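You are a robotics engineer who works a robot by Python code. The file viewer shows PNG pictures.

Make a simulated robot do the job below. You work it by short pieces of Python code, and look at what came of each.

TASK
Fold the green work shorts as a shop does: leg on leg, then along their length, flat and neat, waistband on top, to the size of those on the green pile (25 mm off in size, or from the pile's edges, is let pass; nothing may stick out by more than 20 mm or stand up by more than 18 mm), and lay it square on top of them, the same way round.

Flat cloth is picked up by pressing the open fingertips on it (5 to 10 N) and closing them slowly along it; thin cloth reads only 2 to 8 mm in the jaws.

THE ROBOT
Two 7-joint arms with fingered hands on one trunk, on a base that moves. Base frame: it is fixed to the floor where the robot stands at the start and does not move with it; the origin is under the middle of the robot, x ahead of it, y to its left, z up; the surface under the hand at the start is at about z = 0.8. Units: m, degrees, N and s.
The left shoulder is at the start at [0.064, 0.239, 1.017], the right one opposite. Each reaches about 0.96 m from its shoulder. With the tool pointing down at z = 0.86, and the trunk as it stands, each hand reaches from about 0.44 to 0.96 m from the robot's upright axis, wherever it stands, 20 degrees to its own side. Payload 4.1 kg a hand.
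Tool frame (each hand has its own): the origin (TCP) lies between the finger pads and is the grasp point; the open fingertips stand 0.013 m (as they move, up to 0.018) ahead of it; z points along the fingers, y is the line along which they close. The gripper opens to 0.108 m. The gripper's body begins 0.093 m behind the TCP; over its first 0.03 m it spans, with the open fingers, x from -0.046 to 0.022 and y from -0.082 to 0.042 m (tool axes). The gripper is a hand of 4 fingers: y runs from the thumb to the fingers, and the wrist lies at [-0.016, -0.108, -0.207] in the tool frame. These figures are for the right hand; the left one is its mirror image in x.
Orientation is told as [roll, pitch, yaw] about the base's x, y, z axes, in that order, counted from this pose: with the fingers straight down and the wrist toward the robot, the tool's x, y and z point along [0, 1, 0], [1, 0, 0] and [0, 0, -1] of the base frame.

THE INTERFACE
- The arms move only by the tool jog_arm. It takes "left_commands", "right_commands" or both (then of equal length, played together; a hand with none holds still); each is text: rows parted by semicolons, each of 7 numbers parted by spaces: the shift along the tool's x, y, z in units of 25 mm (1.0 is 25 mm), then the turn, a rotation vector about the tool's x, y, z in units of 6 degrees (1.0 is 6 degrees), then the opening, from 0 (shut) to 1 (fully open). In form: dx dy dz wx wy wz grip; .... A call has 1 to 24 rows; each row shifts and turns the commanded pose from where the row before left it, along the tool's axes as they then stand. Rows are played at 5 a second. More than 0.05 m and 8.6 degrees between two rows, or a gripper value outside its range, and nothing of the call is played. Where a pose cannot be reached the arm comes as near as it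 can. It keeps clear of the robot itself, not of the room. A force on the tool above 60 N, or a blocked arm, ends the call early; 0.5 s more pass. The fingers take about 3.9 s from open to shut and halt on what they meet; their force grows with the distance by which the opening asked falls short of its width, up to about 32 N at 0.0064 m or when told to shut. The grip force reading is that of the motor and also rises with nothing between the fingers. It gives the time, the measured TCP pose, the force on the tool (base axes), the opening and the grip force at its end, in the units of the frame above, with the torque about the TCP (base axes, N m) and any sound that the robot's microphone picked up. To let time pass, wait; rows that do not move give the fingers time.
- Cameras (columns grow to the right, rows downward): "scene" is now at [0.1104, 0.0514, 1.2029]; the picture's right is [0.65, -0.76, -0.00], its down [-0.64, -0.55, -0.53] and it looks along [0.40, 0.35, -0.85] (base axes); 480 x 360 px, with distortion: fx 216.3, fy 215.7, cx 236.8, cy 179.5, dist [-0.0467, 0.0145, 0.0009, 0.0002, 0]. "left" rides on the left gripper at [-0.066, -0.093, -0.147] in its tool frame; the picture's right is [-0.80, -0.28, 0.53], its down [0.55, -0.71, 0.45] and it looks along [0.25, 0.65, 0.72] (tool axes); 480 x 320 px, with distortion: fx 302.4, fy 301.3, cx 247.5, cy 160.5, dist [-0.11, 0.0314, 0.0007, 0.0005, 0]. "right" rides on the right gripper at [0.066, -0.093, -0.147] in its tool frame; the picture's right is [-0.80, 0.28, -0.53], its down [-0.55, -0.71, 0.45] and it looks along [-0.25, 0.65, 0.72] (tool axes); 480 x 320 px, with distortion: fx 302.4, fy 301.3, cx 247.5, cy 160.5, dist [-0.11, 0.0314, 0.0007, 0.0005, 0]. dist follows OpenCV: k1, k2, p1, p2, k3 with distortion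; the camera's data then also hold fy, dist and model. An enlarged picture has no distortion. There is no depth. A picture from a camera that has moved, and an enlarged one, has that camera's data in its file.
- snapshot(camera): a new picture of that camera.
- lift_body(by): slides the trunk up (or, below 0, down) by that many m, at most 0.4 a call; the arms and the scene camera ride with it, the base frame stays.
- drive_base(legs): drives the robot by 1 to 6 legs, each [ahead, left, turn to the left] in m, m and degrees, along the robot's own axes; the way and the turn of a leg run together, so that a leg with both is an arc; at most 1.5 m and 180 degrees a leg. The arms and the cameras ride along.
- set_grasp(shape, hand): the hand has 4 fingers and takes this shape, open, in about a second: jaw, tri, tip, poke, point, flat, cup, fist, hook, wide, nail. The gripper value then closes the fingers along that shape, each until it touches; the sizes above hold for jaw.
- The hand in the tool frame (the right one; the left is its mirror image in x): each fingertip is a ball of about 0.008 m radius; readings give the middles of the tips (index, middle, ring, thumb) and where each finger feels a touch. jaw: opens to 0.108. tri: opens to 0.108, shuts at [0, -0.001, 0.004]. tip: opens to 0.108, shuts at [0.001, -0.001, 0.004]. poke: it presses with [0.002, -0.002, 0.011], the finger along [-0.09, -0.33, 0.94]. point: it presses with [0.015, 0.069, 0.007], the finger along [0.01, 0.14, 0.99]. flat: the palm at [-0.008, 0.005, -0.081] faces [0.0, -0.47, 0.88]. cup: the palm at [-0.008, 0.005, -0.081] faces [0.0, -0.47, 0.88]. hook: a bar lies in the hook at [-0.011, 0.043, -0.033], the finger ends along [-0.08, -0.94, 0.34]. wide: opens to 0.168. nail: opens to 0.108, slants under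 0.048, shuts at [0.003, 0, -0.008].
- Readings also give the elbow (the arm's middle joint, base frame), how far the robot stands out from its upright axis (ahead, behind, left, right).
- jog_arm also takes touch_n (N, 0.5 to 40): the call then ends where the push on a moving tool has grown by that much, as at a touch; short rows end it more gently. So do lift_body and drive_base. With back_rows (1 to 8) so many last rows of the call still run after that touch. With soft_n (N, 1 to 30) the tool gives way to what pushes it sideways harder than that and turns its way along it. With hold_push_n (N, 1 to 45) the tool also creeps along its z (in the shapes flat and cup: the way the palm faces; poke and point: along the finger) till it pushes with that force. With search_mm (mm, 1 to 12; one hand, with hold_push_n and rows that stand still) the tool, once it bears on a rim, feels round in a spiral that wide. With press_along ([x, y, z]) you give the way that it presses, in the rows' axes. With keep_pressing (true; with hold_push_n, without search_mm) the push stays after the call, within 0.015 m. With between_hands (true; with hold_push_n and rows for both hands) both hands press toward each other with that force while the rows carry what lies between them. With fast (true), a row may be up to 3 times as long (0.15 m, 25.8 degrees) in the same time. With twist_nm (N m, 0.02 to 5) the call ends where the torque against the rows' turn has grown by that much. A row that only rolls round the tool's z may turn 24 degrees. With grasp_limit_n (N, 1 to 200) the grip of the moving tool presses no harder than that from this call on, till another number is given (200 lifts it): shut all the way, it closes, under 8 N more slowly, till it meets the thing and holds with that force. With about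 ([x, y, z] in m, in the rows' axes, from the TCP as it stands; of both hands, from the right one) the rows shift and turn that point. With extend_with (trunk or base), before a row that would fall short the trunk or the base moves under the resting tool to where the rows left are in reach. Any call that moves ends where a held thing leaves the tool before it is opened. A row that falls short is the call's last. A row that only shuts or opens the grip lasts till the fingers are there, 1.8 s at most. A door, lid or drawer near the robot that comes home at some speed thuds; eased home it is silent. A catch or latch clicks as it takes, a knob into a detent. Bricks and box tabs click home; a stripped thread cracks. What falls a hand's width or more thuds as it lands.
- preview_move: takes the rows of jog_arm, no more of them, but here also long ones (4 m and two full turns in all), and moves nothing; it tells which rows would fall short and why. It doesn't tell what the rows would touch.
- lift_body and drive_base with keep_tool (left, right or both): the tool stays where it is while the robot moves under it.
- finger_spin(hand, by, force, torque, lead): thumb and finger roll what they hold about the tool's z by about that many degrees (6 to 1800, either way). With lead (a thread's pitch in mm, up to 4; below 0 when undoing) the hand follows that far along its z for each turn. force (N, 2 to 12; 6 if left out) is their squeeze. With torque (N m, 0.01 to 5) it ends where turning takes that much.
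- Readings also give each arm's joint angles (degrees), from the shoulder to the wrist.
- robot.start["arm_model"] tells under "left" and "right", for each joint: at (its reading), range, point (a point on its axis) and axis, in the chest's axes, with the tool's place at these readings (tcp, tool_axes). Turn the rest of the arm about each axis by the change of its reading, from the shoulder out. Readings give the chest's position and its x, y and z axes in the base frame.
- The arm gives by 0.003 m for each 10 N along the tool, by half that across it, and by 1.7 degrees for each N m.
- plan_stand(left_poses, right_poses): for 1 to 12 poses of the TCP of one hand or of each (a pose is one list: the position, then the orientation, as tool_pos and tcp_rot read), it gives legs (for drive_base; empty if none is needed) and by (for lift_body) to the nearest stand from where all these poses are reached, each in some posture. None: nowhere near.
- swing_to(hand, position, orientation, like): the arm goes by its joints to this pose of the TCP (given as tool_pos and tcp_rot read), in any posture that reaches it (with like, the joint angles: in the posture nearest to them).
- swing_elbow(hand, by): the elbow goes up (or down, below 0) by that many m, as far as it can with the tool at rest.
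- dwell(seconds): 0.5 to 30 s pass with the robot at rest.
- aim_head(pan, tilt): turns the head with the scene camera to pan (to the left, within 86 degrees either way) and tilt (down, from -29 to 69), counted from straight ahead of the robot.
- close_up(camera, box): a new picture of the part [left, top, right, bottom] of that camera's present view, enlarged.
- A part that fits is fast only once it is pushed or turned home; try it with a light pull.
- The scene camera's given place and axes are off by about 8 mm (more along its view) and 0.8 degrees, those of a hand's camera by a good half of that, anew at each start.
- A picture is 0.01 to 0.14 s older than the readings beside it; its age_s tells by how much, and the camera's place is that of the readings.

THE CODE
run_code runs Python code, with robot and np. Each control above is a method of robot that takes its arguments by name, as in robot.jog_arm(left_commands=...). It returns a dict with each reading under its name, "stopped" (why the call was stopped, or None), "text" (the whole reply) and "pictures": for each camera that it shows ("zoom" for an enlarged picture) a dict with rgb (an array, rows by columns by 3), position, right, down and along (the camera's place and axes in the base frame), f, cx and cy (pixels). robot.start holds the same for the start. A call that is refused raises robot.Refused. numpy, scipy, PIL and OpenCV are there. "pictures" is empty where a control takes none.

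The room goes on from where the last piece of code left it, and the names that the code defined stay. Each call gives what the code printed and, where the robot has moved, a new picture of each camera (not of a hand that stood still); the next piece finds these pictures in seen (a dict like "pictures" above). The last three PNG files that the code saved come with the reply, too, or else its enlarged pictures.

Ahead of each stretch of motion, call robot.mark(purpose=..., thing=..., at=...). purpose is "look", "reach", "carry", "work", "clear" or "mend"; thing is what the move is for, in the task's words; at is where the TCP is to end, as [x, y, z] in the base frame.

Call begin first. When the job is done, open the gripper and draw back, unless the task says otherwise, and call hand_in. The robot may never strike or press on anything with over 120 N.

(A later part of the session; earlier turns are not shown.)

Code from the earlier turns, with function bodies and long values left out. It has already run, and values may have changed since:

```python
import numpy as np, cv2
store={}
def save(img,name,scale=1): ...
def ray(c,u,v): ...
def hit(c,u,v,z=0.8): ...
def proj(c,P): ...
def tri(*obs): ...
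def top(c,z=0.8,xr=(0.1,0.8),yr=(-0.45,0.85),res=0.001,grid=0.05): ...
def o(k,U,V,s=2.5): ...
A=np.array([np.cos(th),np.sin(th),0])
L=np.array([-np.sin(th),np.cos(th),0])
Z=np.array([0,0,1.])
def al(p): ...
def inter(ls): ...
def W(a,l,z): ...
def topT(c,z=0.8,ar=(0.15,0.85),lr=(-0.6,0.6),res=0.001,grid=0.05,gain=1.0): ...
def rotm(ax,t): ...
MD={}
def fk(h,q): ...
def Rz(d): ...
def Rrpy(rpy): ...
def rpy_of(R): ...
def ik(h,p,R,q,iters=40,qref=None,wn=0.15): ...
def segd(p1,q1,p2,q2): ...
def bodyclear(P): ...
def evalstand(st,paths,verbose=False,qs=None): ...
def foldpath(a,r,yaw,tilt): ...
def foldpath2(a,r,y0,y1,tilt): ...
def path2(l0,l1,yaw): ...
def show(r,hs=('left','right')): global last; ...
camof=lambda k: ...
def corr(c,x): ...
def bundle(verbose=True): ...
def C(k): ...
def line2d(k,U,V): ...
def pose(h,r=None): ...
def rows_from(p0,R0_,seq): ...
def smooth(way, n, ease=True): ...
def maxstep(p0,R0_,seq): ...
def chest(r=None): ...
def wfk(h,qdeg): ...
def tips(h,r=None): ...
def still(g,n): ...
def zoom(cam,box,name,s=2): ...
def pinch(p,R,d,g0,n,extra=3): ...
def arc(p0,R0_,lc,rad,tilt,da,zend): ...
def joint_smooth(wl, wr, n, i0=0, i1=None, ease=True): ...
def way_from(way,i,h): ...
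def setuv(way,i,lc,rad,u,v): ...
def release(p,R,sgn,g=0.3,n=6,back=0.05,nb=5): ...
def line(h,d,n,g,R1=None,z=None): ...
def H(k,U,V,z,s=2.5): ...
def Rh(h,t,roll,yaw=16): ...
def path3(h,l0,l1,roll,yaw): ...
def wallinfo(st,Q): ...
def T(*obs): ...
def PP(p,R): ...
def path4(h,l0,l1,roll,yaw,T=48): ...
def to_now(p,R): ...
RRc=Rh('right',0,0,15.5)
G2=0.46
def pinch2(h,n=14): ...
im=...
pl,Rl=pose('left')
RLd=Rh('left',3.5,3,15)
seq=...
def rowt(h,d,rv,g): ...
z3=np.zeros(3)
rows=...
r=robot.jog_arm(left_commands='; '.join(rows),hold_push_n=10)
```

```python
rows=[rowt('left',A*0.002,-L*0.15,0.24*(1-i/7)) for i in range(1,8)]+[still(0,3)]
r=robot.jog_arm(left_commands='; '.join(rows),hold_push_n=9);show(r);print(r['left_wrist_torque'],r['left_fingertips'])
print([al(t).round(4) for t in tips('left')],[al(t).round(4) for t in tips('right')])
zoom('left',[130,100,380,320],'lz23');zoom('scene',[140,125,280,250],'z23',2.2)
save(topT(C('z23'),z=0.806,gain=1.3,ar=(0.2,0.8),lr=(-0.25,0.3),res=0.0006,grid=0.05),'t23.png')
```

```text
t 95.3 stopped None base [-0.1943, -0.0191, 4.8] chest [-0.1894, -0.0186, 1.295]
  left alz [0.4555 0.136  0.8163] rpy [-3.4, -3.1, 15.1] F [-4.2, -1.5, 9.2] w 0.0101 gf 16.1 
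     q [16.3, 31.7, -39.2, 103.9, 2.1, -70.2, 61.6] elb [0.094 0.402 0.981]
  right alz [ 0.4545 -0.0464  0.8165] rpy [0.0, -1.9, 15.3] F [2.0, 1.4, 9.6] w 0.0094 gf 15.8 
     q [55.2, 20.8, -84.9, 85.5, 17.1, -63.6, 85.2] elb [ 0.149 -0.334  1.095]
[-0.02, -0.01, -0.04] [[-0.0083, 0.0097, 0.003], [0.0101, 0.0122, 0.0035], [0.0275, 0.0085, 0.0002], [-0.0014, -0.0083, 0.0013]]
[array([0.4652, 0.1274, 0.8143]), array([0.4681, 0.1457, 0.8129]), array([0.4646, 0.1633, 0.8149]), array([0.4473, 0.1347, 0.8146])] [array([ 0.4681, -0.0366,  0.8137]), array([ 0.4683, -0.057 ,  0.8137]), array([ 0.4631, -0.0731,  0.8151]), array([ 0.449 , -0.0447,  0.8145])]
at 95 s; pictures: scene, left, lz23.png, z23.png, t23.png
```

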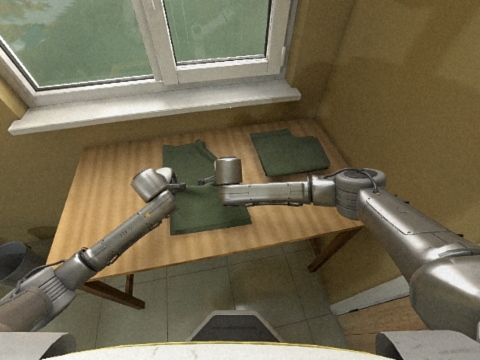

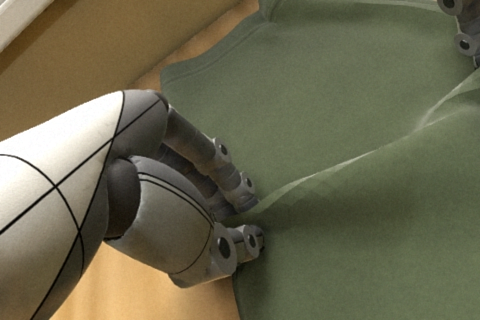

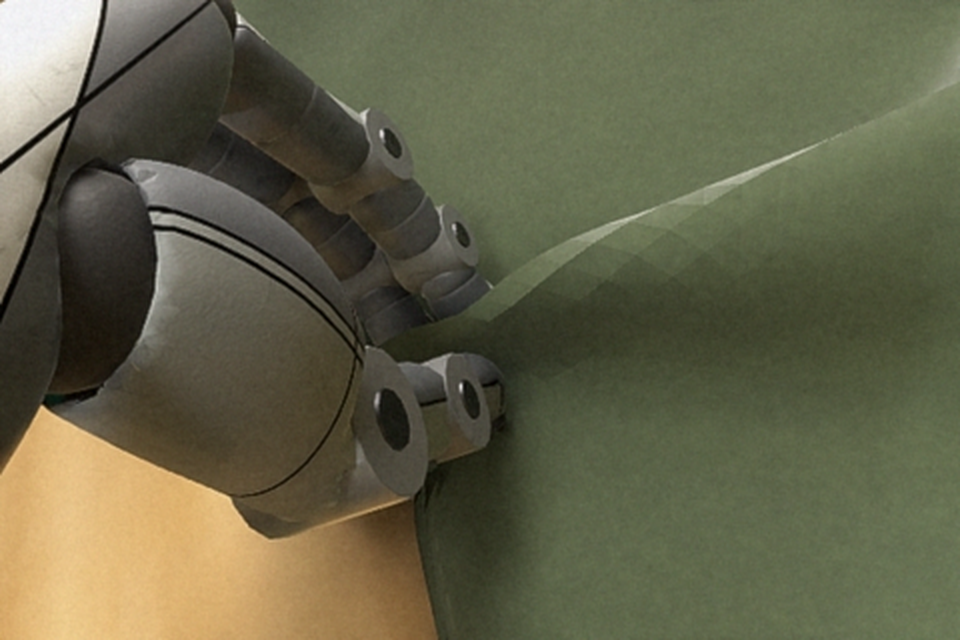

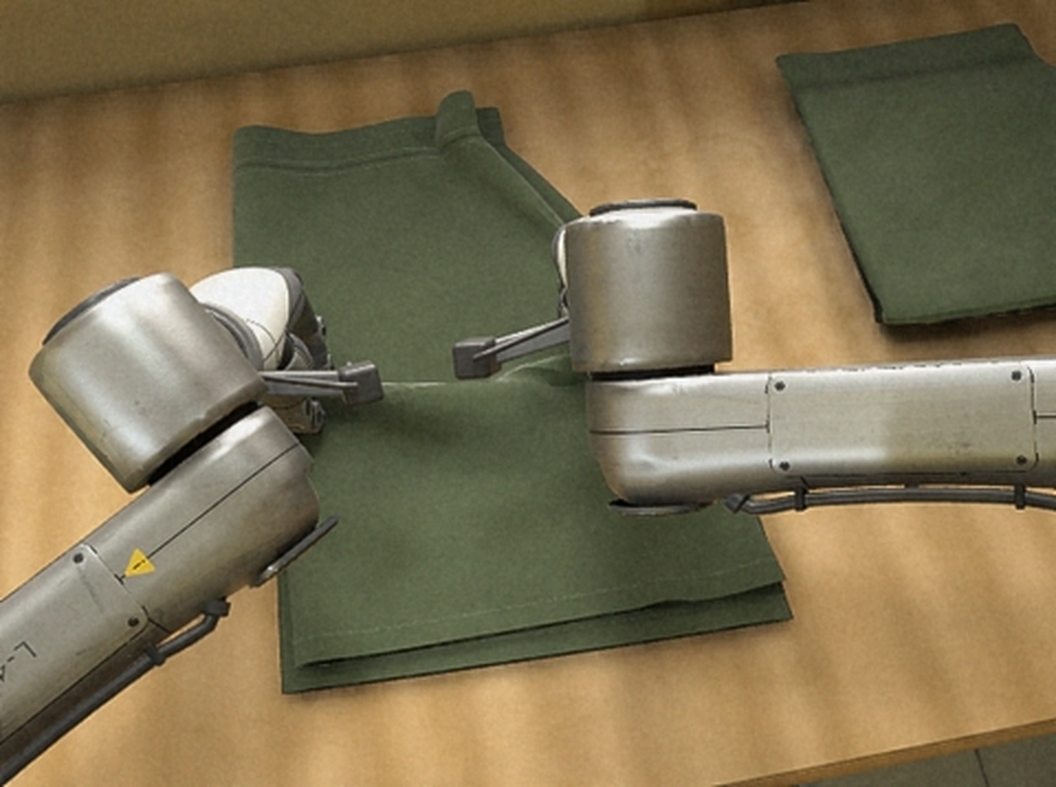

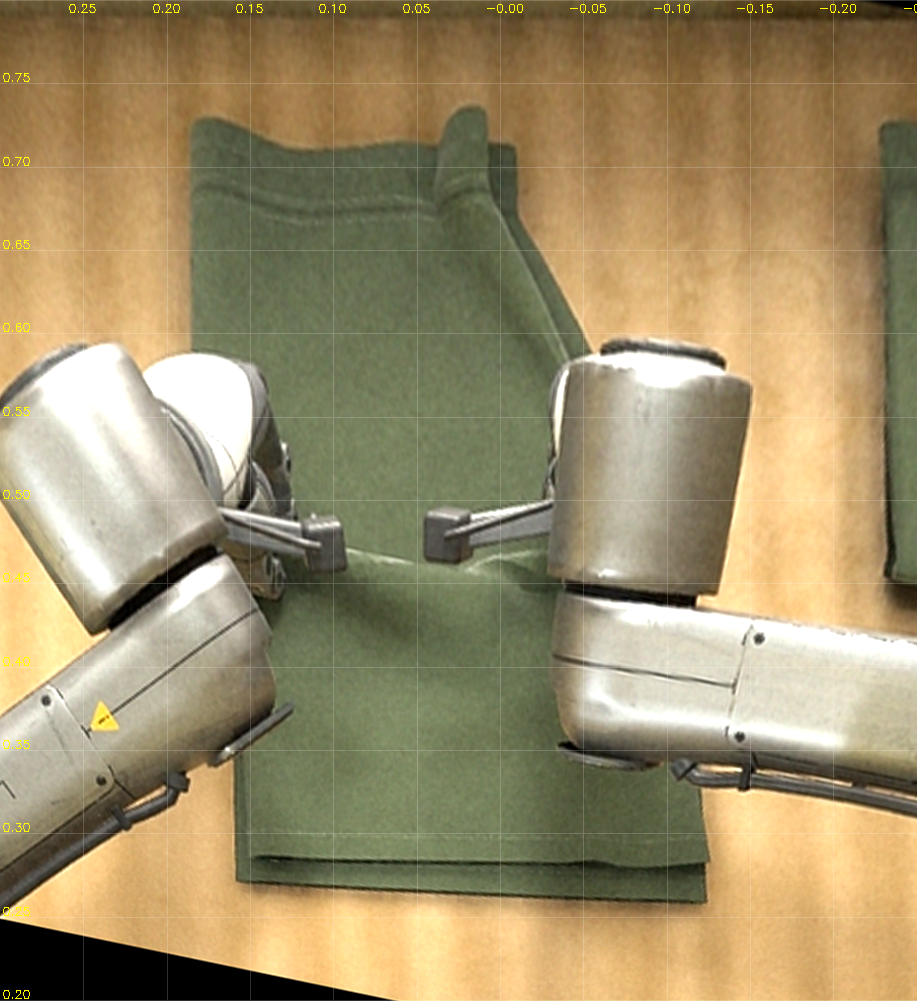

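```python
def predict(h,seq,q0=None,wn=0.0,show_every=0):
    c,Rc=chest();q=np.radians(last[h+'_joint angles'] if q0 is None else q0);out=[]
    for i,(p,R,g) in enumerate(seq):
        q,err,pts=ik(h,Rc.T@(p-c),Rc.T@R,q,wn=wn,iters=14);pts=pts@Rc.T+c
        ax5=Rc@fk(h,q)[3][4];fa=pts[4]+ax5*((pts[5]-pts[4])@ax5);u=(pts[5]-fa)/np.linalg.norm(pts[5]-fa)
        out.append((q,err,pts))
        if show_every and (i%show_every==show_every-1 or i==len(seq)-1): print(h,al(p).round(3),np.degrees(q).round(0),'%.3f'%err,'elb',al(pts[3]).round(2),'fore',al(fa).round(2),'cap',al(pts[5]+0.055*u).round(2))
    return out
tst=smooth([(W(0.4394,-0.068,1.0385),RRc,0),(W(0.4543,-0.0475,0.8335),RRc,0)],12)
for wn in [0,0.02]: print(np.degrees(predict('right',tst,[71,33.9,-74,111.5,39.5,-81.8,81.4],wn)[-1][0]).round(1))
pr,Rr=pose('right');pl,Rl=pose('left')
PL0,RL0,PR0,RR0=pl.copy(),Rl.copy(),pr.copy(),Rr.copy()
DL=-0.226-0.184   # shift along L from the present centre fold edge to the pile's
def both(a,dl,z,t):
    Rt=rotm(L,np.radians(-t))
    return (W(a+0.001,PL0@L+0.001+dl,z),Rt@RL0,0),(W(a,PR0@L-0.001+dl,z),Rt@RR0,0)
KEY=[(0.455,0,0.816,0),(0.457,0,0.88,1),(0.47,0,1.0,8),(0.50,-0.03,1.10,16),(0.58,DL*0.55,1.125,23),(0.685,DL,1.105,27),(0.58,DL,1.02,31),(0.50,DL,0.93,38),(0.465,DL,0.855,45)]
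wl=[both(*k)[0] for k in KEY];wr=[both(*k)[1] for k in KEY]
sl,sr=joint_smooth(wl,wr,40,ease=False)
_=predict('right',sr,show_every=4);_=predict('left',sl,show_every=4)
print(robot.preview_move(left_commands=rows_from(pl,Rl,wl[1:]),right_commands=rows_from(pr,Rr,wr[1:]))['text'])
```

```text
[ 57.9  21.5 -85.3  86.9  22.  -64.5  84.3]
[ 57.7  21.5 -85.   86.9  21.9 -64.7  84. ]
right [ 0.46  -0.047  0.922] [ 61.  25. -81.  98.  21. -73.  85.] 0.000 elb [ 0.17 -0.36  1.14] fore [ 0.28 -0.05  1.07] cap [ 0.37 -0.07  1.15]
right [ 0.475 -0.051  1.029] [ 67.  29. -76. 105.  22. -79.  84.] 0.000 elb [ 0.18 -0.37  1.19] fore [ 0.28 -0.06  1.16] cap [ 0.36 -0.07  1.25]
right [ 0.508 -0.089  1.105] [ 71.  35. -72. 107.  22. -76.  82.] 0.000 elb [ 0.18 -0.4   1.23] fore [ 0.3  -0.09  1.21] cap [ 0.37 -0.11  1.31]
right [ 0.546 -0.187  1.121] [ 69.  44. -70. 103.  22. -63.  76.] 0.000 elb [ 0.14 -0.46  1.24] fore [ 0.34 -0.19  1.22] cap [ 0.39 -0.22  1.32]
right [ 0.591 -0.294  1.125] [ 67.  50. -68.  93.  24. -47.  70.] 0.000 elb [ 0.12 -0.49  1.25] fore [ 0.38 -0.29  1.21] cap [ 0.43 -0.33  1.31]
right [ 0.66  -0.402  1.117] [ 70.  48. -72.  69.  37. -27.  56.] 0.000 elb [ 0.13 -0.47  1.26] fore [ 0.45 -0.38  1.2 ] cap [ 0.49 -0.45  1.29]
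right [ 0.679 -0.462  1.099] [ 71.  46. -76.  55.  47. -15.  47.] 0.000 elb [ 0.14 -0.46  1.25] fore [ 0.46 -0.43  1.18] cap [ 0.5  -0.51  1.26]
right [ 0.586 -0.458  1.026] [ 47.  51. -54.  76.  13. -20.  62.] 0.000 elb [ 0.05 -0.51  1.15] fore [ 0.36 -0.44  1.09] cap [ 0.4  -0.5   1.19]
right [ 0.513 -0.457  0.949] [ 25.  44. -34.  80. -10. -14.  63.] 0.000 elb [-0.04 -0.49  1.05] fore [ 0.28 -0.44  0.99] cap [ 0.31 -0.5   1.09]
right [ 0.465 -0.457  0.855] [ 13.  24. -11.  69. -25.   8.  50.] 0.000 elb [-0.08 -0.38  0.96] fore [ 0.23 -0.43  0.87] cap [ 0.24 -0.51  0.96]
left [0.461 0.137 0.922] [ 21.  35. -36. 116.   6. -82.  60.] 0.000 elb [0.12 0.41 1.  ] fore [0.29 0.13 1.08] cap [0.37 0.2  1.15]
left [0.476 0.134 1.029] [ 28.  37. -32. 123.   8. -91.  59.] 0.000 elb [0.16 0.41 1.03] fore [0.29 0.13 1.16] cap [0.36 0.19 1.24]
left [0.509 0.095 1.105] [ 38.  34. -33. 121.   6. -94.  60.] 0.000 elb [0.22 0.37 1.06] fore [0.31 0.09 1.22] cap [0.36 0.15 1.3 ]
left [ 0.547 -0.003  1.121] [ 48.  25. -40. 107.  -0. -92.  63.] 0.000 elb [0.25 0.29 1.08] fore [ 0.34 -0.    1.22] cap [0.39 0.05 1.31]
left [ 0.592 -0.11   1.125] [ 58.  15. -46.  86.  -4. -84.  68.] 0.000 elb [0.27 0.2  1.12] fore [ 0.38 -0.11  1.21] cap [ 0.43 -0.06  1.31]
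left [ 0.661 -0.217  1.117] [ 73.   1. -51.  47.  -4. -64.  76.] 0.000 elb [0.27 0.08 1.19] fore [ 0.44 -0.2   1.19] cap [ 0.49 -0.17  1.29]
left [ 0.68  -0.278  1.099] [  98.  -10. -146.   25.   80.  -38.  107.] 0.022 elb [ 0.23 -0.01  1.28] fore [ 0.45 -0.23  1.16] cap [ 0.5  -0.26  1.27]
left [ 0.587 -0.273  1.026] [ 106.   -7. -146.   60.   53.  -52.  144.] 0.000 elb [ 0.24 -0.01  1.34] fore [ 0.37 -0.19  1.1 ] cap [ 0.39 -0.29  1.17]
left [ 0.514 -0.273  0.949] [ 100.  -12. -146.   66.   44.  -68.  154.] 0.000 elb [ 0.22 -0.02  1.29] fore [ 0.3  -0.18  1.01] cap [ 0.3  -0.29  1.06]
left [ 0.466 -0.273  0.855] [  76.  -18. -146.   47.   29.  -80.  150.] 0.000 elb [ 0.19 -0.    1.15] fore [ 0.24 -0.19  0.88] cap [ 0.24 -0.29  0.94]
left hand would fall short: row 5 (row 5: the arm is stretched; short by 0.017 m and 0.0 degrees; the last pose is in reach with the trunk moved by -0.3 m; with extend_with the robot looks for a place from which the rows are in reach)
left fingertips at the last pose, as now bent (base frame): [[0.535, -0.138, 0.855], [0.533, -0.121, 0.855], [0.523, -0.105, 0.854], [0.52, -0.134, 0.843]]
right fingertips at the last pose, as now bent (base frame): [[0.583, -0.3, 0.856], [0.589, -0.318, 0.856], [0.588, -0.336, 0.854], [0.571, -0.311, 0.843]]
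at 95 s; pictures: scene
```

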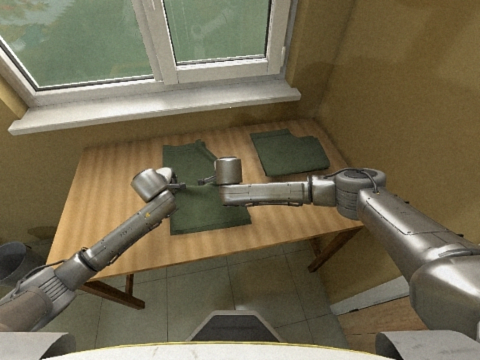

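```python
KEY1=[(0.455,0,0.816,0),(0.457,0,0.88,1),(0.475,0,1.0,10),(0.52,-0.02,1.115,22)]
KEY2=[(0.62,DL*0.6,1.125,34),(0.712,DL,1.11,40),(0.712,DL,1.085,40),(0.655,DL,1.025,40),(0.56,DL,0.94,42),(0.465,DL,0.855,45)]
wl=[both(*k)[0] for k in KEY1];wr=[both(*k)[1] for k in KEY1]
sl1,sr1=joint_smooth(wl,wr,14,ease=False)
qL1=predict('left',sl1)[-1][0];qR1=predict('right',sr1)[-1][0]
def swing(h,q,by):
    p,R,pts,_=fk(h,q);z0=pts[3][2];q=q.copy()
    for i in range(400):
        pp,RR_,pts,axs=fk(h,q)
        if (pts[3][2]-z0-by)*np.sign(by)>=0:break
        J=np.vstack([np.cross(axs,pp-pts).T,axs.T]);n=np.linalg.svd(J)[2][-1]
        if (fk(h,q+n*1e-3)[2][3][2]-pts[3][2])*by<0:n=-n
        q=ik(h,p,R,q+n*0.02,iters=4,wn=0)[0]
    return q
c0,Rc0=chest()
def trial(da,dl,dth,dz,sw,verbose=False):
    Rc=Rz(dth)@Rc0;c=c0+A*da+L*dl+Z*dz
    res={};W2={}
    for h,q,i in [('left',qL1,0),('right',qR1,1)]:
        p,R,_,_=fk(h,q);W2[h]=[(Rc@p+c,Rc@R,0)]+[both(*k)[i] for k in KEY2]
    s=dict(zip(['left','right'],joint_smooth(W2['left'],W2['right'],26,ease=False)))
    for h,q in [('left',qL1),('right',swing('right',qR1,sw) if sw else qR1)]:
        E=[];Q=[];el=[];bc=[]
        for p,R,g in s[h]:
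            q,err,pts=ik(h,Rc.T@(p-c),Rc.T@R,q,wn=0,iters=12);E.append(err);Q.append(q);el.append((Rc@pts[3]+c)@L)
            t=np.linspace(0,1,6)[:,None];bc.append(bodyclear(np.vstack([pts[1]+(pts[3]-pts[1])*t[3:],pts[3]+(pts[5]-pts[3])*t])))
            if verbose:print(h,al(p).round(3),np.degrees(q).round(),al(Rc@pts[3]+c).round(2),round(float(bc[-1]),3))
        Q=np.array(Q);m=MD[h]['rng']
        res[h]=(round(float(max(E)),3),round(float(np.degrees(Q[:,3].min()))),round(float(np.degrees(np.minimum(Q-m[:,0],m[:,1]-Q).min()))),round(float(min(bc)),3),round(float(min(el)),3))
    return res
for da,dl,dth,dz,sw in [(0,0,0,0,0),(0.06,0,0,0,0),(0.06,0,0,0,-0.08),(0.04,-0.04,0,0,-0.08),(0.04,-0.04,0,0,-0.14),(0.04,0,-5,0,-0.08),(0.02,-0.03,-6,0,-0.1),(0.04,-0.02,-4,0,-0.1),(0.04,-0.02,-4,-0.06,-0.1),(0.02,-0.06,-3,0,-0.14),(0.03,0.0,-10,0,-0.1),(0.05,0.02,-10,0,-0.06)]:
    print((da,dl,dth,dz,sw),trial(da,dl,dth,dz,sw))
```

```text
(0, 0, 0, 0, 0) {'left': (0.134, 3, 1, 0.112, -0.015), 'right': (0.0, 33, 31, 0.177, -0.478)}
(0.06, 0, 0, 0, 0) {'left': (0.0, 25, 10, 0.059, 0.021), 'right': (0.0, 58, 36, 0.184, -0.516)}
(0.06, 0, 0, 0, -0.08) {'left': (0.0, 25, 10, 0.059, 0.021), 'right': (0.0, 62, 37, 0.191, -0.493)}
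(0.04, -0.04, 0, 0, -0.08) {'left': (0.0, 35, 16, 0.066, 0.024), 'right': (0.0, 60, 38, 0.173, -0.507)}
(0.04, -0.04, 0, 0, -0.14) {'left': (0.0, 35, 16, 0.066, 0.024), 'right': (0.0, 62, 36, 0.165, -0.473)}
(0.04, 0, -5, 0, -0.08) {'left': (0.0, 31, 15, 0.068, 0.027), 'right': (0.0, 48, 39, 0.179, -0.467)}
(0.02, -0.03, -6, 0, -0.1) {'left': (0.0, 36, 21, 0.078, 0.024), 'right': (0.0, 40, 38, 0.161, -0.459)}
(0.04, -0.02, -4, 0, -0.1) {'left': (0.0, 36, 17, 0.07, 0.03), 'right': (0.0, 52, 38, 0.174, -0.473)}
(0.04, -0.02, -4, -0.06, -0.1) {'left': (0.0, 44, 21, 0.085, 0.038), 'right': (0.0, 59, 37, 0.189, -0.483)}
(0.02, -0.06, -3, 0, -0.14) {'left': (0.0, 40, 22, 0.079, 0.021), 'right': (0.0, 51, 37, 0.157, -0.465)}
(0.03, 0.0, -10, 0, -0.1) {'left': (0.0, 39, 20, 0.079, 0.037), 'right': (0.0, 32, 30, 0.167, -0.433)}
(0.05, 0.02, -10, 0, -0.06) {'left': (0.0, 39, 17, 0.072, 0.045), 'right': (0.0, 38, 36, 0.177, -0.452)}
at 95 s; pictures: none, as the robot has not moved
```

```python
for x in [(0.03,0,-9,0,0),(0.03,0,-9,-0.05,0),(0.035,0.0,-8,0,0),(0.03,-0.01,-8,0,0)]: print(x,trial(*x))
def runkeys(keys,n,**kw):
    wl=[pose('left')+(0,)]+[both(*k)[0] for k in keys];wr=[pose('right')+(0,)]+[both(*k)[1] for k in keys]
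    sl,sr=joint_smooth(wl,wr,n)
    a,b=rows_from(*pose('left'),sl),rows_from(*pose('right'),sr)
    pv=robot.preview_move(left_commands=a,right_commands=b)['text']
    if not pv.startswith('every row'): print(pv);return None
    r=robot.jog_arm(left_commands=a,right_commands=b,**kw);show(r);return r
robot.mark(purpose='work',thing='fold the shorts along their length by lifting the fold line',at=list(both(*KEY1[-1])[1][0]))
r=runkeys([(0.457,0,0.905,2)],9)
zoom('scene',[140,125,280,250],'z24',2.2);zoom('right',[100,60,400,320],'rz24');zoom('left',[100,60,400,320],'lz24')
```

```text
(0.03, 0, -9, 0, 0) {'left': (0.0, 36, 19, 0.077, 0.034), 'right': (0.0, 27, 25, 0.164, -0.471)}
(0.03, 0, -9, -0.05, 0) {'left': (0.0, 43, 22, 0.09, 0.04), 'right': (0.0, 38, 36, 0.185, -0.476)}
(0.035, 0.0, -8, 0, 0) {'left': (0.0, 36, 18, 0.074, 0.034), 'right': (0.0, 34, 32, 0.167, -0.477)}
(0.03, -0.01, -8, 0, 0) {'left': (0.0, 38, 20, 0.077, 0.033), 'right': (0.0, 33, 31, 0.162, -0.48)}
t 97.9 stopped None base [-0.1943, -0.0191, 4.8] chest [-0.1863, -0.0178, 1.2949]
  left alz [0.4593 0.1387 0.8996] rpy [-3.5, -4.9, 15.2] F [0.6, -1.2, -1.2] w 0.0066 gf 15.7 
     q [19.2, 34.1, -35.6, 114.6, 5.9, -80.9, 59.8] elb [0.116 0.411 0.997]
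  right alz [ 0.4575 -0.0485  0.8988] rpy [-0.2, -3.2, 15.4] F [0.1, -0.2, -3.1] w 0.009 gf 16.3 
     q [59.9, 25.0, -81.1, 96.6, 21.3, -72.0, 84.0] elb [ 0.163 -0.356  1.132]
at 98 s; pictures: scene, right, left, z24.png, rz24.png, lz24.png
```

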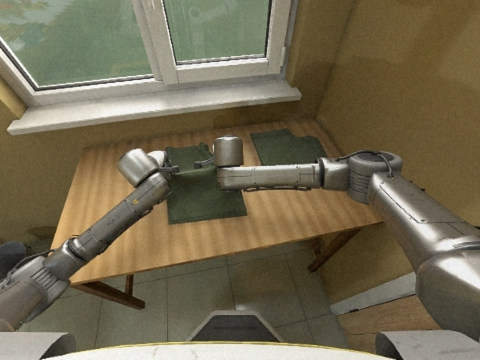

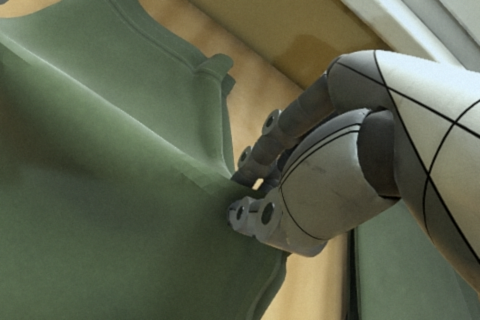

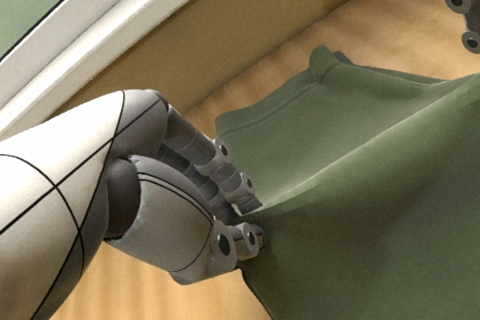

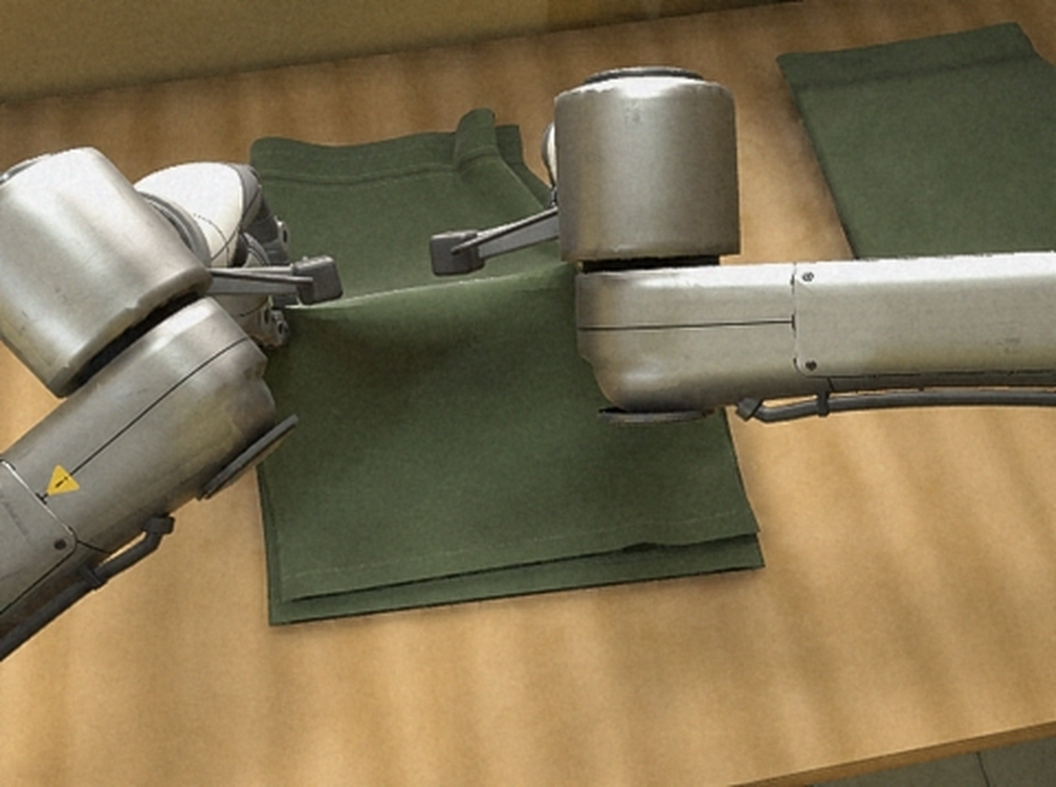

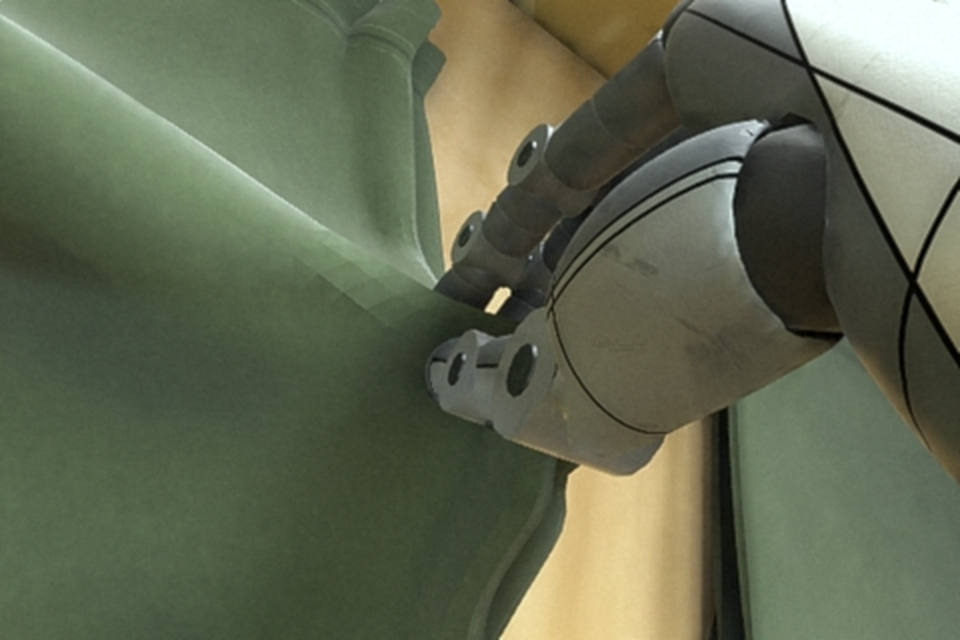

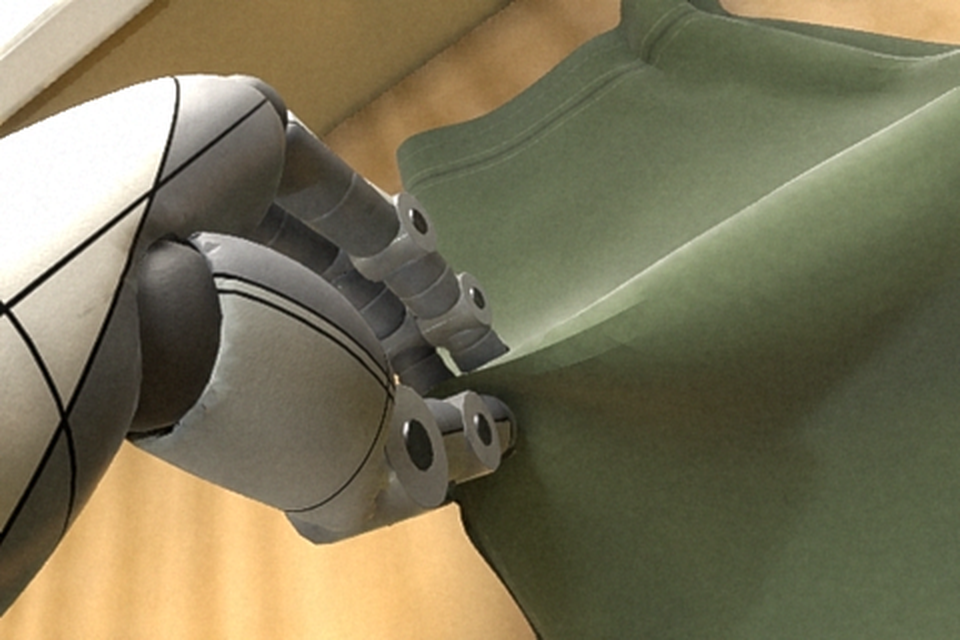

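```python
r=runkeys(KEY1[2:],16)
zoom('scene',[140,90,300,230],'z25',2.2);zoom('right',[0,0,480,320],'rz25');zoom('left',[0,0,480,320],'lz25')
print(r['left_fingertips'],r['right_fingertips'])
```

```text
t 102.6 stopped None base [-0.1943, -0.0191, 4.8] chest [-0.1856, -0.0179, 1.2947]
  left alz [0.5209 0.1159 1.1155] rpy [-3.0, -25.2, 15.1] F [-0.7, -0.2, -1.2] w 0.0035 gf 16.4 
     q [35.2, 36.1, -31.9, 122.7, 1.5, -90.0, 58.4] elb [0.205 0.389 1.058]
  right alz [ 0.5181 -0.0675  1.1157] rpy [0.4, -24.3, 15.4] F [-0.2, 0.9, -2.6] w 0.009 gf 16.1 
     q [70.5, 32.5, -72.8, 106.9, 14.9, -76.8, 84.1] elb [ 0.184 -0.387  1.219]
[[-0.0088, 0.0086, 0.0041], [0.0088, 0.0094, 0.0051], [0.0271, 0.0046, 0.0011], [-0.0009, -0.0077, 0.0026]] [[0.0089, 0.012, 0.0035], [-0.009, 0.0126, 0.0033], [-0.027, 0.0075, 0.0005], [0.0025, -0.0056, 0.0015]]
at 103 s; pictures: scene, right, left, z25.png, rz25.png, lz25.png
```

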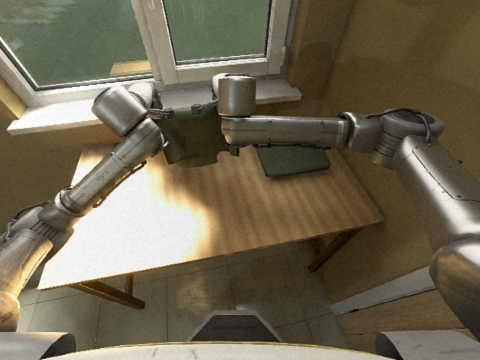

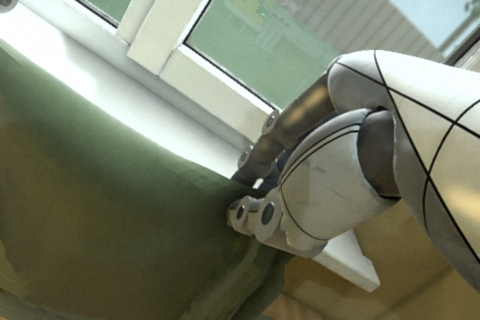

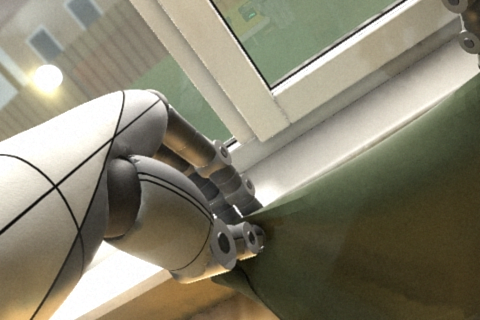

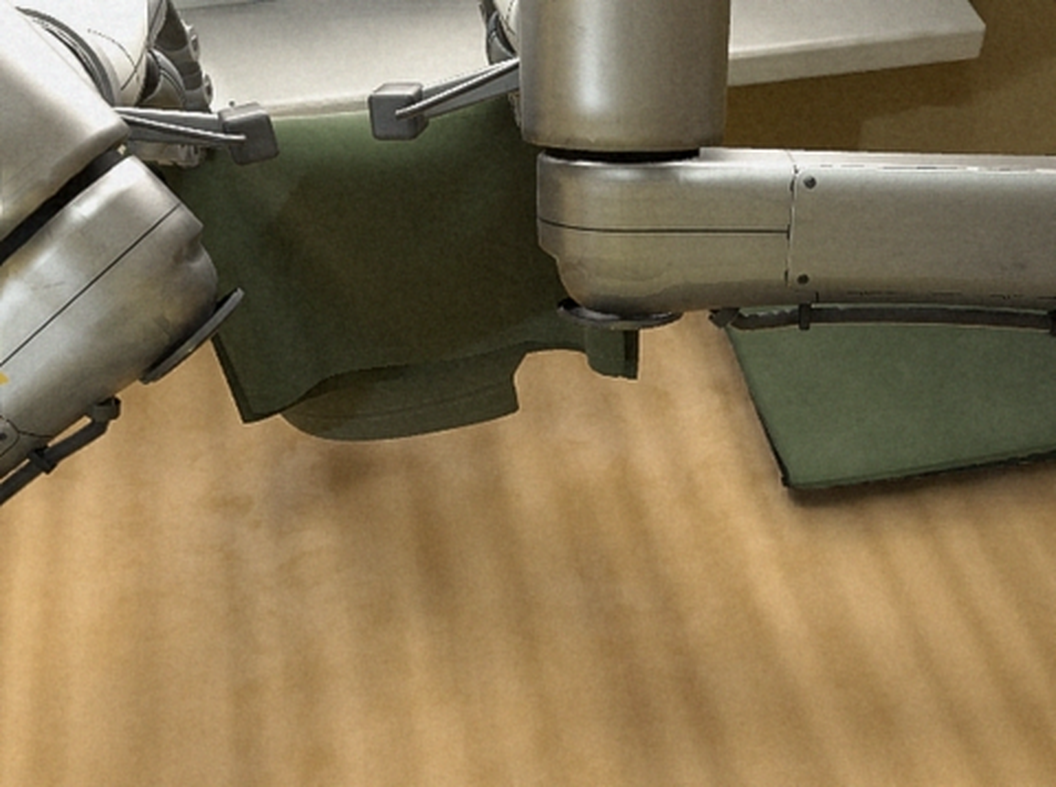

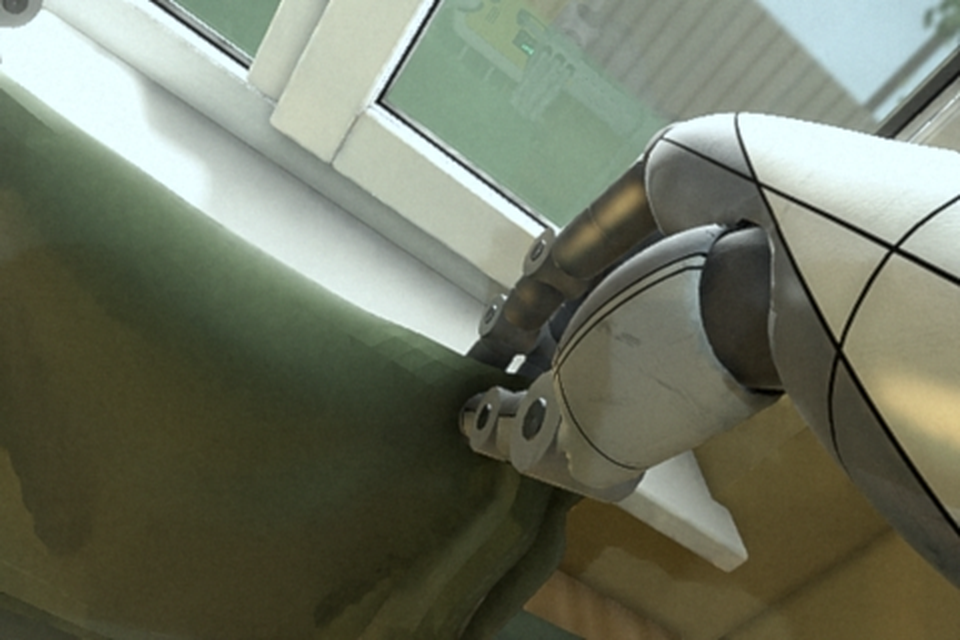

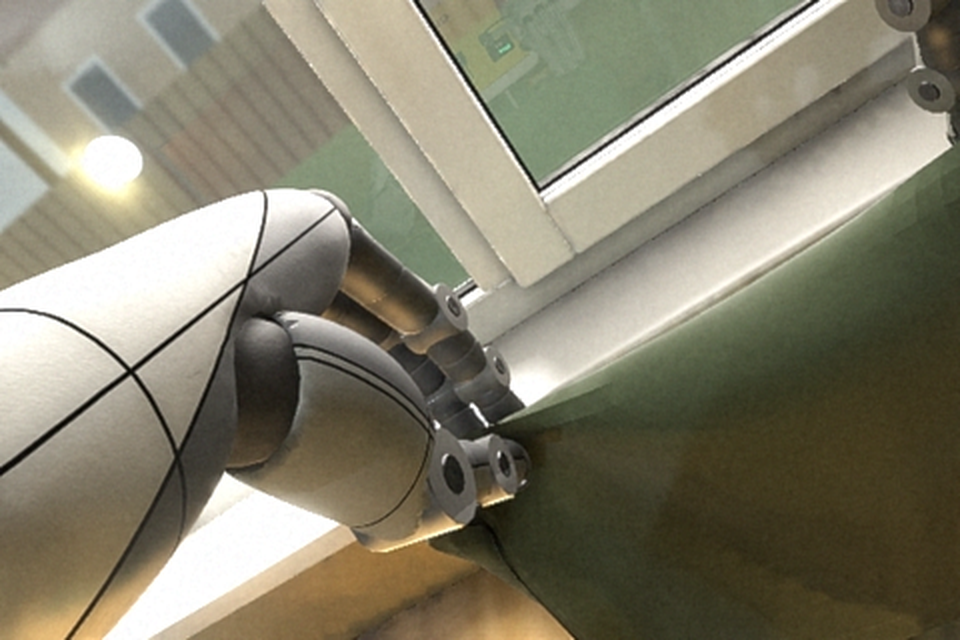

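```python
def zoomg(cam,box,name,s=2,gam=0.6):
    p=robot.close_up(camera=cam,box=box)['pictures']['zoom'];store[name]=p
    save((255*(p['rgb']/255.)**gam).astype(np.uint8),name+'.png',s);return p
zoomg('left',[190,170,320,290],'lz26');zoomg('right',[190,140,320,290],'rz26');zoomg('scene',[155,105,255,180],'z26',2.2)
```

```text
at 104 s; pictures: lz26.png, rz26.png, z26.png
```

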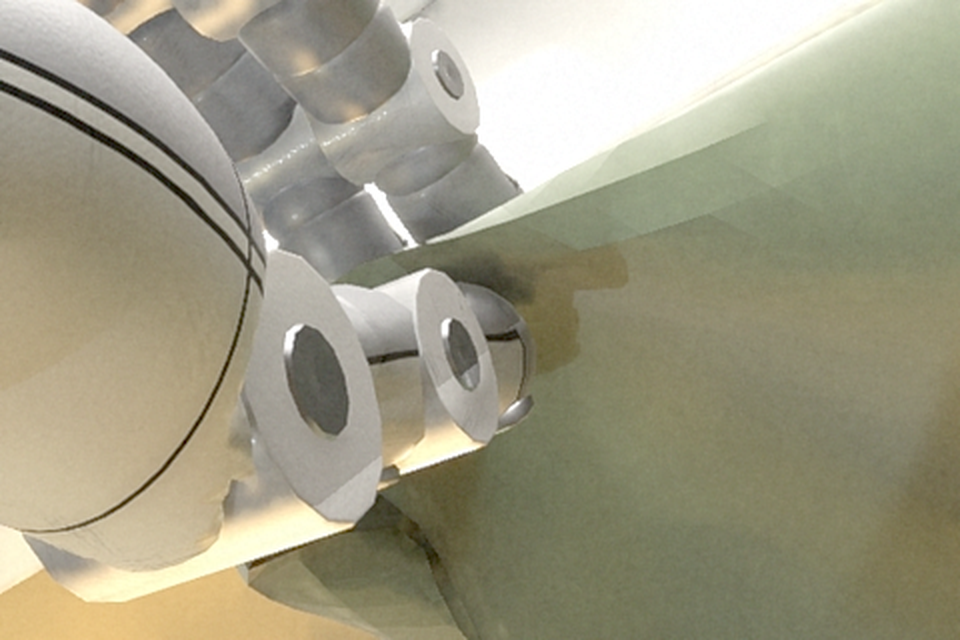

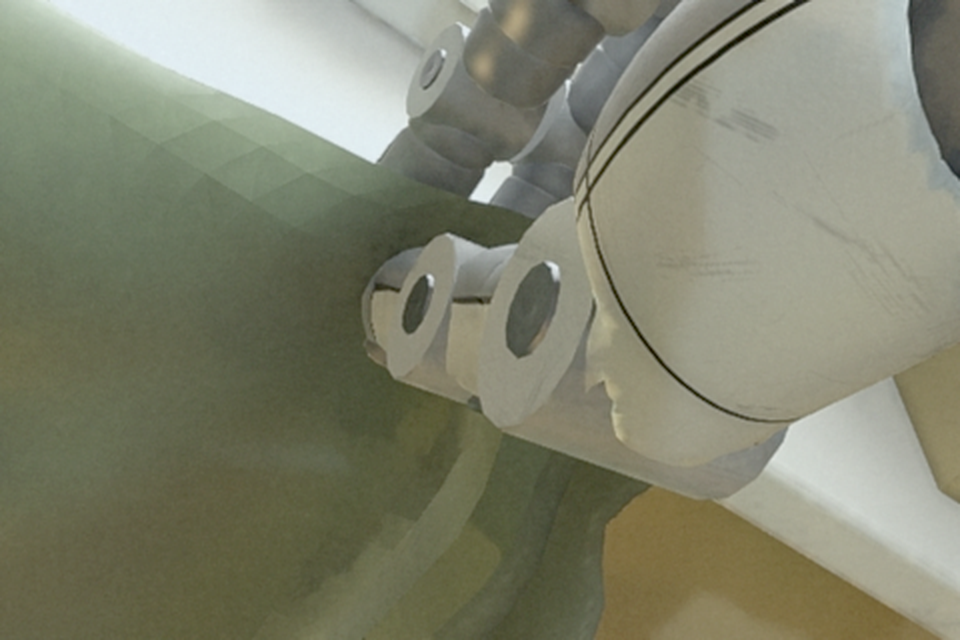

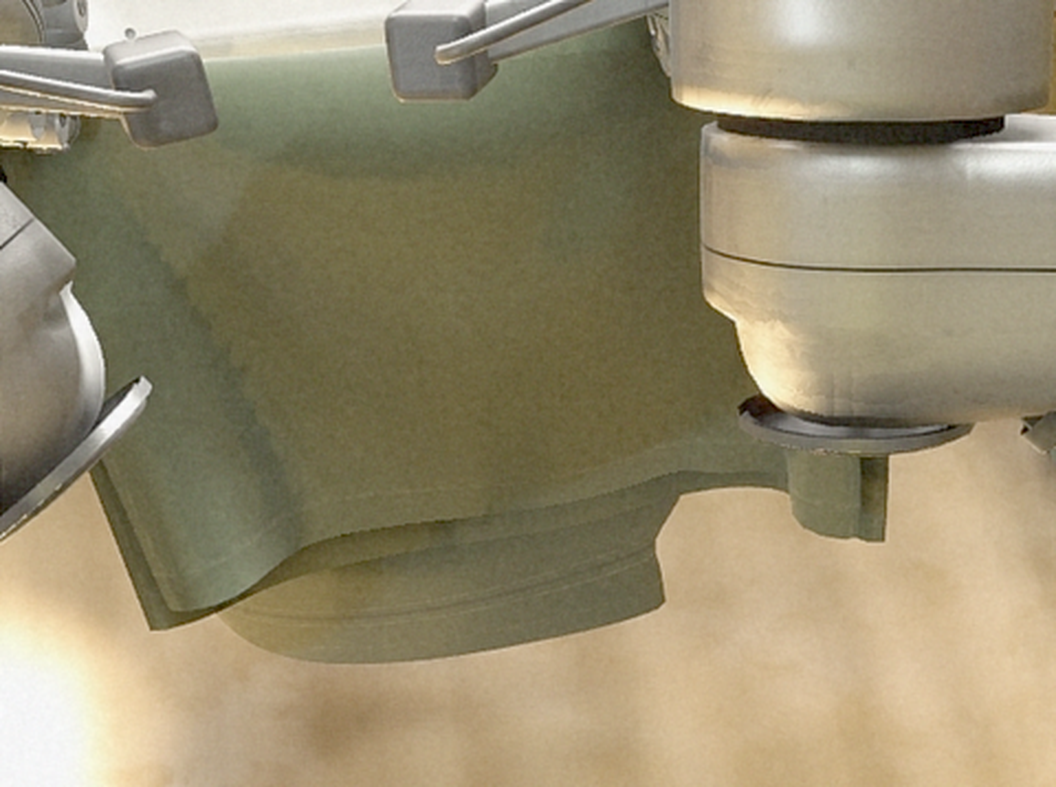

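```python
def onsphere(k,U,V,s,cen,rad):
    c,u,v=o(k,U,V,s);o_,d=ray(C(k),u,v);b=(o_-cen)@d;disc=b*b-((o_-cen)@(o_-cen)-rad*rad)
    return al(o_+d*(-b+np.sqrt(max(disc,0)))).round(3)
pL=pose('left')[0];pR=pose('right')[0];print(al(pL),al(pR))
print('inner low',onsphere('z26',152,629,2.2,pL,0.189),'top',onsphere('z26',172,609,2.2,pL,0.175))
print('hem mid low',onsphere('z26',480,540,2.2,(pL+pR)/2,0.196))
print('outer low',onsphere('z26',884,541,2.2,pR,0.214),'wave',onsphere('z26',760,487,2.2,pR,0.203),onsphere('z26',800,522,2.2,pR,0.207))
print('waist right',onsphere('z26',663,603,2.2,pR,0.258),'bow',onsphere('z26',330,662,2.2,pL,0.245),'left',onsphere('z26',222,612,2.2,pL,0.25))
```

```text
[0.5209 0.1159 1.1155] [ 0.5181 -0.0675  1.1157]
inner low [0.479 0.13  0.932] top [0.472 0.119 0.948]
hem mid low [0.51  0.018 0.92 ]
outer low [ 0.488 -0.125  0.912] wave [ 0.522 -0.085  0.914] [ 0.504 -0.097  0.911]
waist right [ 0.523 -0.046  0.859] bow [0.505 0.079 0.874] left [0.545 0.119 0.867]
at 104 s; pictures: none, as the robot has not moved
```

```python
qL1=np.radians(last['left_joint angles']);qR1=np.radians(last['right_joint angles']);c0,Rc0=chest()
KEY2=[(0.66,DL*0.8,1.118,32),(0.728,DL,1.105,36),(0.73,DL,1.058,37),(0.695,DL,1.02,38),(0.63,DL,0.988,39),(0.555,DL,0.935,41),(0.495,DL,0.883,43),(0.463,DL,0.852,45)]
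for x in [(0.05,0,-8,0,0),(0.05,0,-8,-0.04,0),(0.04,-0.01,-8,-0.04,0),(0.045,0.01,-10,-0.04,0),(0.04,0,-9,-0.07,0),(0.035,-0.01,-9,-0.04,0)]: print(x,trial(*x))
```

```text
(0.05, 0, -8, 0, 0) {'left': (0.0, 34, 18, 0.071, 0.028), 'right': (0.0, 32, 30, 0.174, -0.493)}
(0.05, 0, -8, -0.04, 0) {'left': (0.0, 40, 21, 0.082, 0.036), 'right': (0.0, 41, 38, 0.19, -0.496)}
(0.04, -0.01, -8, -0.04, 0) {'left': (0.0, 39, 22, 0.085, 0.032), 'right': (0.0, 37, 35, 0.184, -0.497)}
(0.045, 0.01, -10, -0.04, 0) {'left': (0.0, 38, 21, 0.084, 0.036), 'right': (0.0, 31, 29, 0.186, -0.481)}
(0.04, 0, -9, -0.07, 0) {'left': (0.0, 41, 22, 0.093, 0.035), 'right': (0.0, 38, 36, 0.196, -0.49)}
(0.035, -0.01, -9, -0.04, 0) {'left': (0.0, 39, 23, 0.088, 0.031), 'right': (0.0, 31, 29, 0.18, -0.492)}
at 104 s; pictures: none, as the robot has not moved
```

```python
bx,by_,bh=last['robot x, y, heading']
d=Rz(-(bh-4.5))@(A*0.045+L*0.005)
robot.mark(purpose='carry',thing='the folded shorts onto the green pile',at=list(both(*KEY2[-1])[1][0]))
r=robot.drive_base(legs=[[float(d[0]),float(d[1]),-9]]);show(r)
r=robot.lift_body(by=-0.03);show(r)
qL1=np.radians(last['left_joint angles']);qR1=np.radians(last['right_joint angles']);c0,Rc0=chest()
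KEY2=[(0.60,DL*0.55,1.115,28)]+KEY2
print(trial(0,0,0,0,0))
wl=[both(*k)[0] for k in KEY2];wr=[both(*k)[1] for k in KEY2]
print(robot.preview_move(left_commands=rows_from(*pose('left'),wl),right_commands=rows_from(*pose('right'),wr))['text'])
zoomg('scene',[130,80,330,230],'z27',2.2,0.8)
```

```text
t 105.8 stopped None base [-0.1514, -0.0017, -4.4] chest [-0.1427, -0.0019, 1.2947]
  left alz [0.5707 0.0091 1.1161] rpy [-2.9, -25.2, 6.2] F [-1.3, 0.0, -0.8] w 0.0031 gf 16.0 
     q [35.2, 36.1, -31.8, 122.7, 1.6, -90.1, 58.4] elb [0.301 0.328 1.059]
  right alz [ 0.539  -0.1717  1.1156] rpy [0.4, -24.3, 6.5] F [0.4, -1.1, -3.0] w 0.009 gf 16.0 
     q [70.5, 32.5, -72.8, 107.0, 14.9, -76.8, 84.2] elb [ 0.159 -0.436  1.219]
t 106.9 stopped None base [-0.1515, -0.0016, -4.4] chest [-0.1436, -0.0018, 1.2654]
  left alz [0.5702 0.0093 1.0866] rpy [-3.0, -25.3, 6.2] F [0.1, -0.2, 0.7] w 0.0027 gf 15.9 
     q [35.1, 36.0, -31.8, 122.6, 1.5, -90.0, 58.3] elb [0.301 0.327 1.029]
  right alz [ 0.5382 -0.1718  1.0863] rpy [0.4, -24.3, 6.5] F [0.3, 0.4, -2.1] w 0.0094 gf 16.4 
     q [70.5, 32.6, -72.8, 107.0, 14.9, -76.8, 84.2] elb [ 0.158 -0.435  1.189]
{'left': (0.0, 37, 21, 0.081, 0.033), 'right': (0.0, 33, 31, 0.183, -0.487)}
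every row is in reach
left fingertips at the last pose, as now bent (base frame): [[0.531, -0.142, 0.854], [0.529, -0.123, 0.854], [0.518, -0.108, 0.853], [0.518, -0.137, 0.842]]
right fingertips at the last pose, as now bent (base frame): [[0.581, -0.3, 0.857], [0.587, -0.318, 0.858], [0.586, -0.336, 0.856], [0.569, -0.311, 0.846]]
at 107 s; pictures: scene, right, left, z27.png
```

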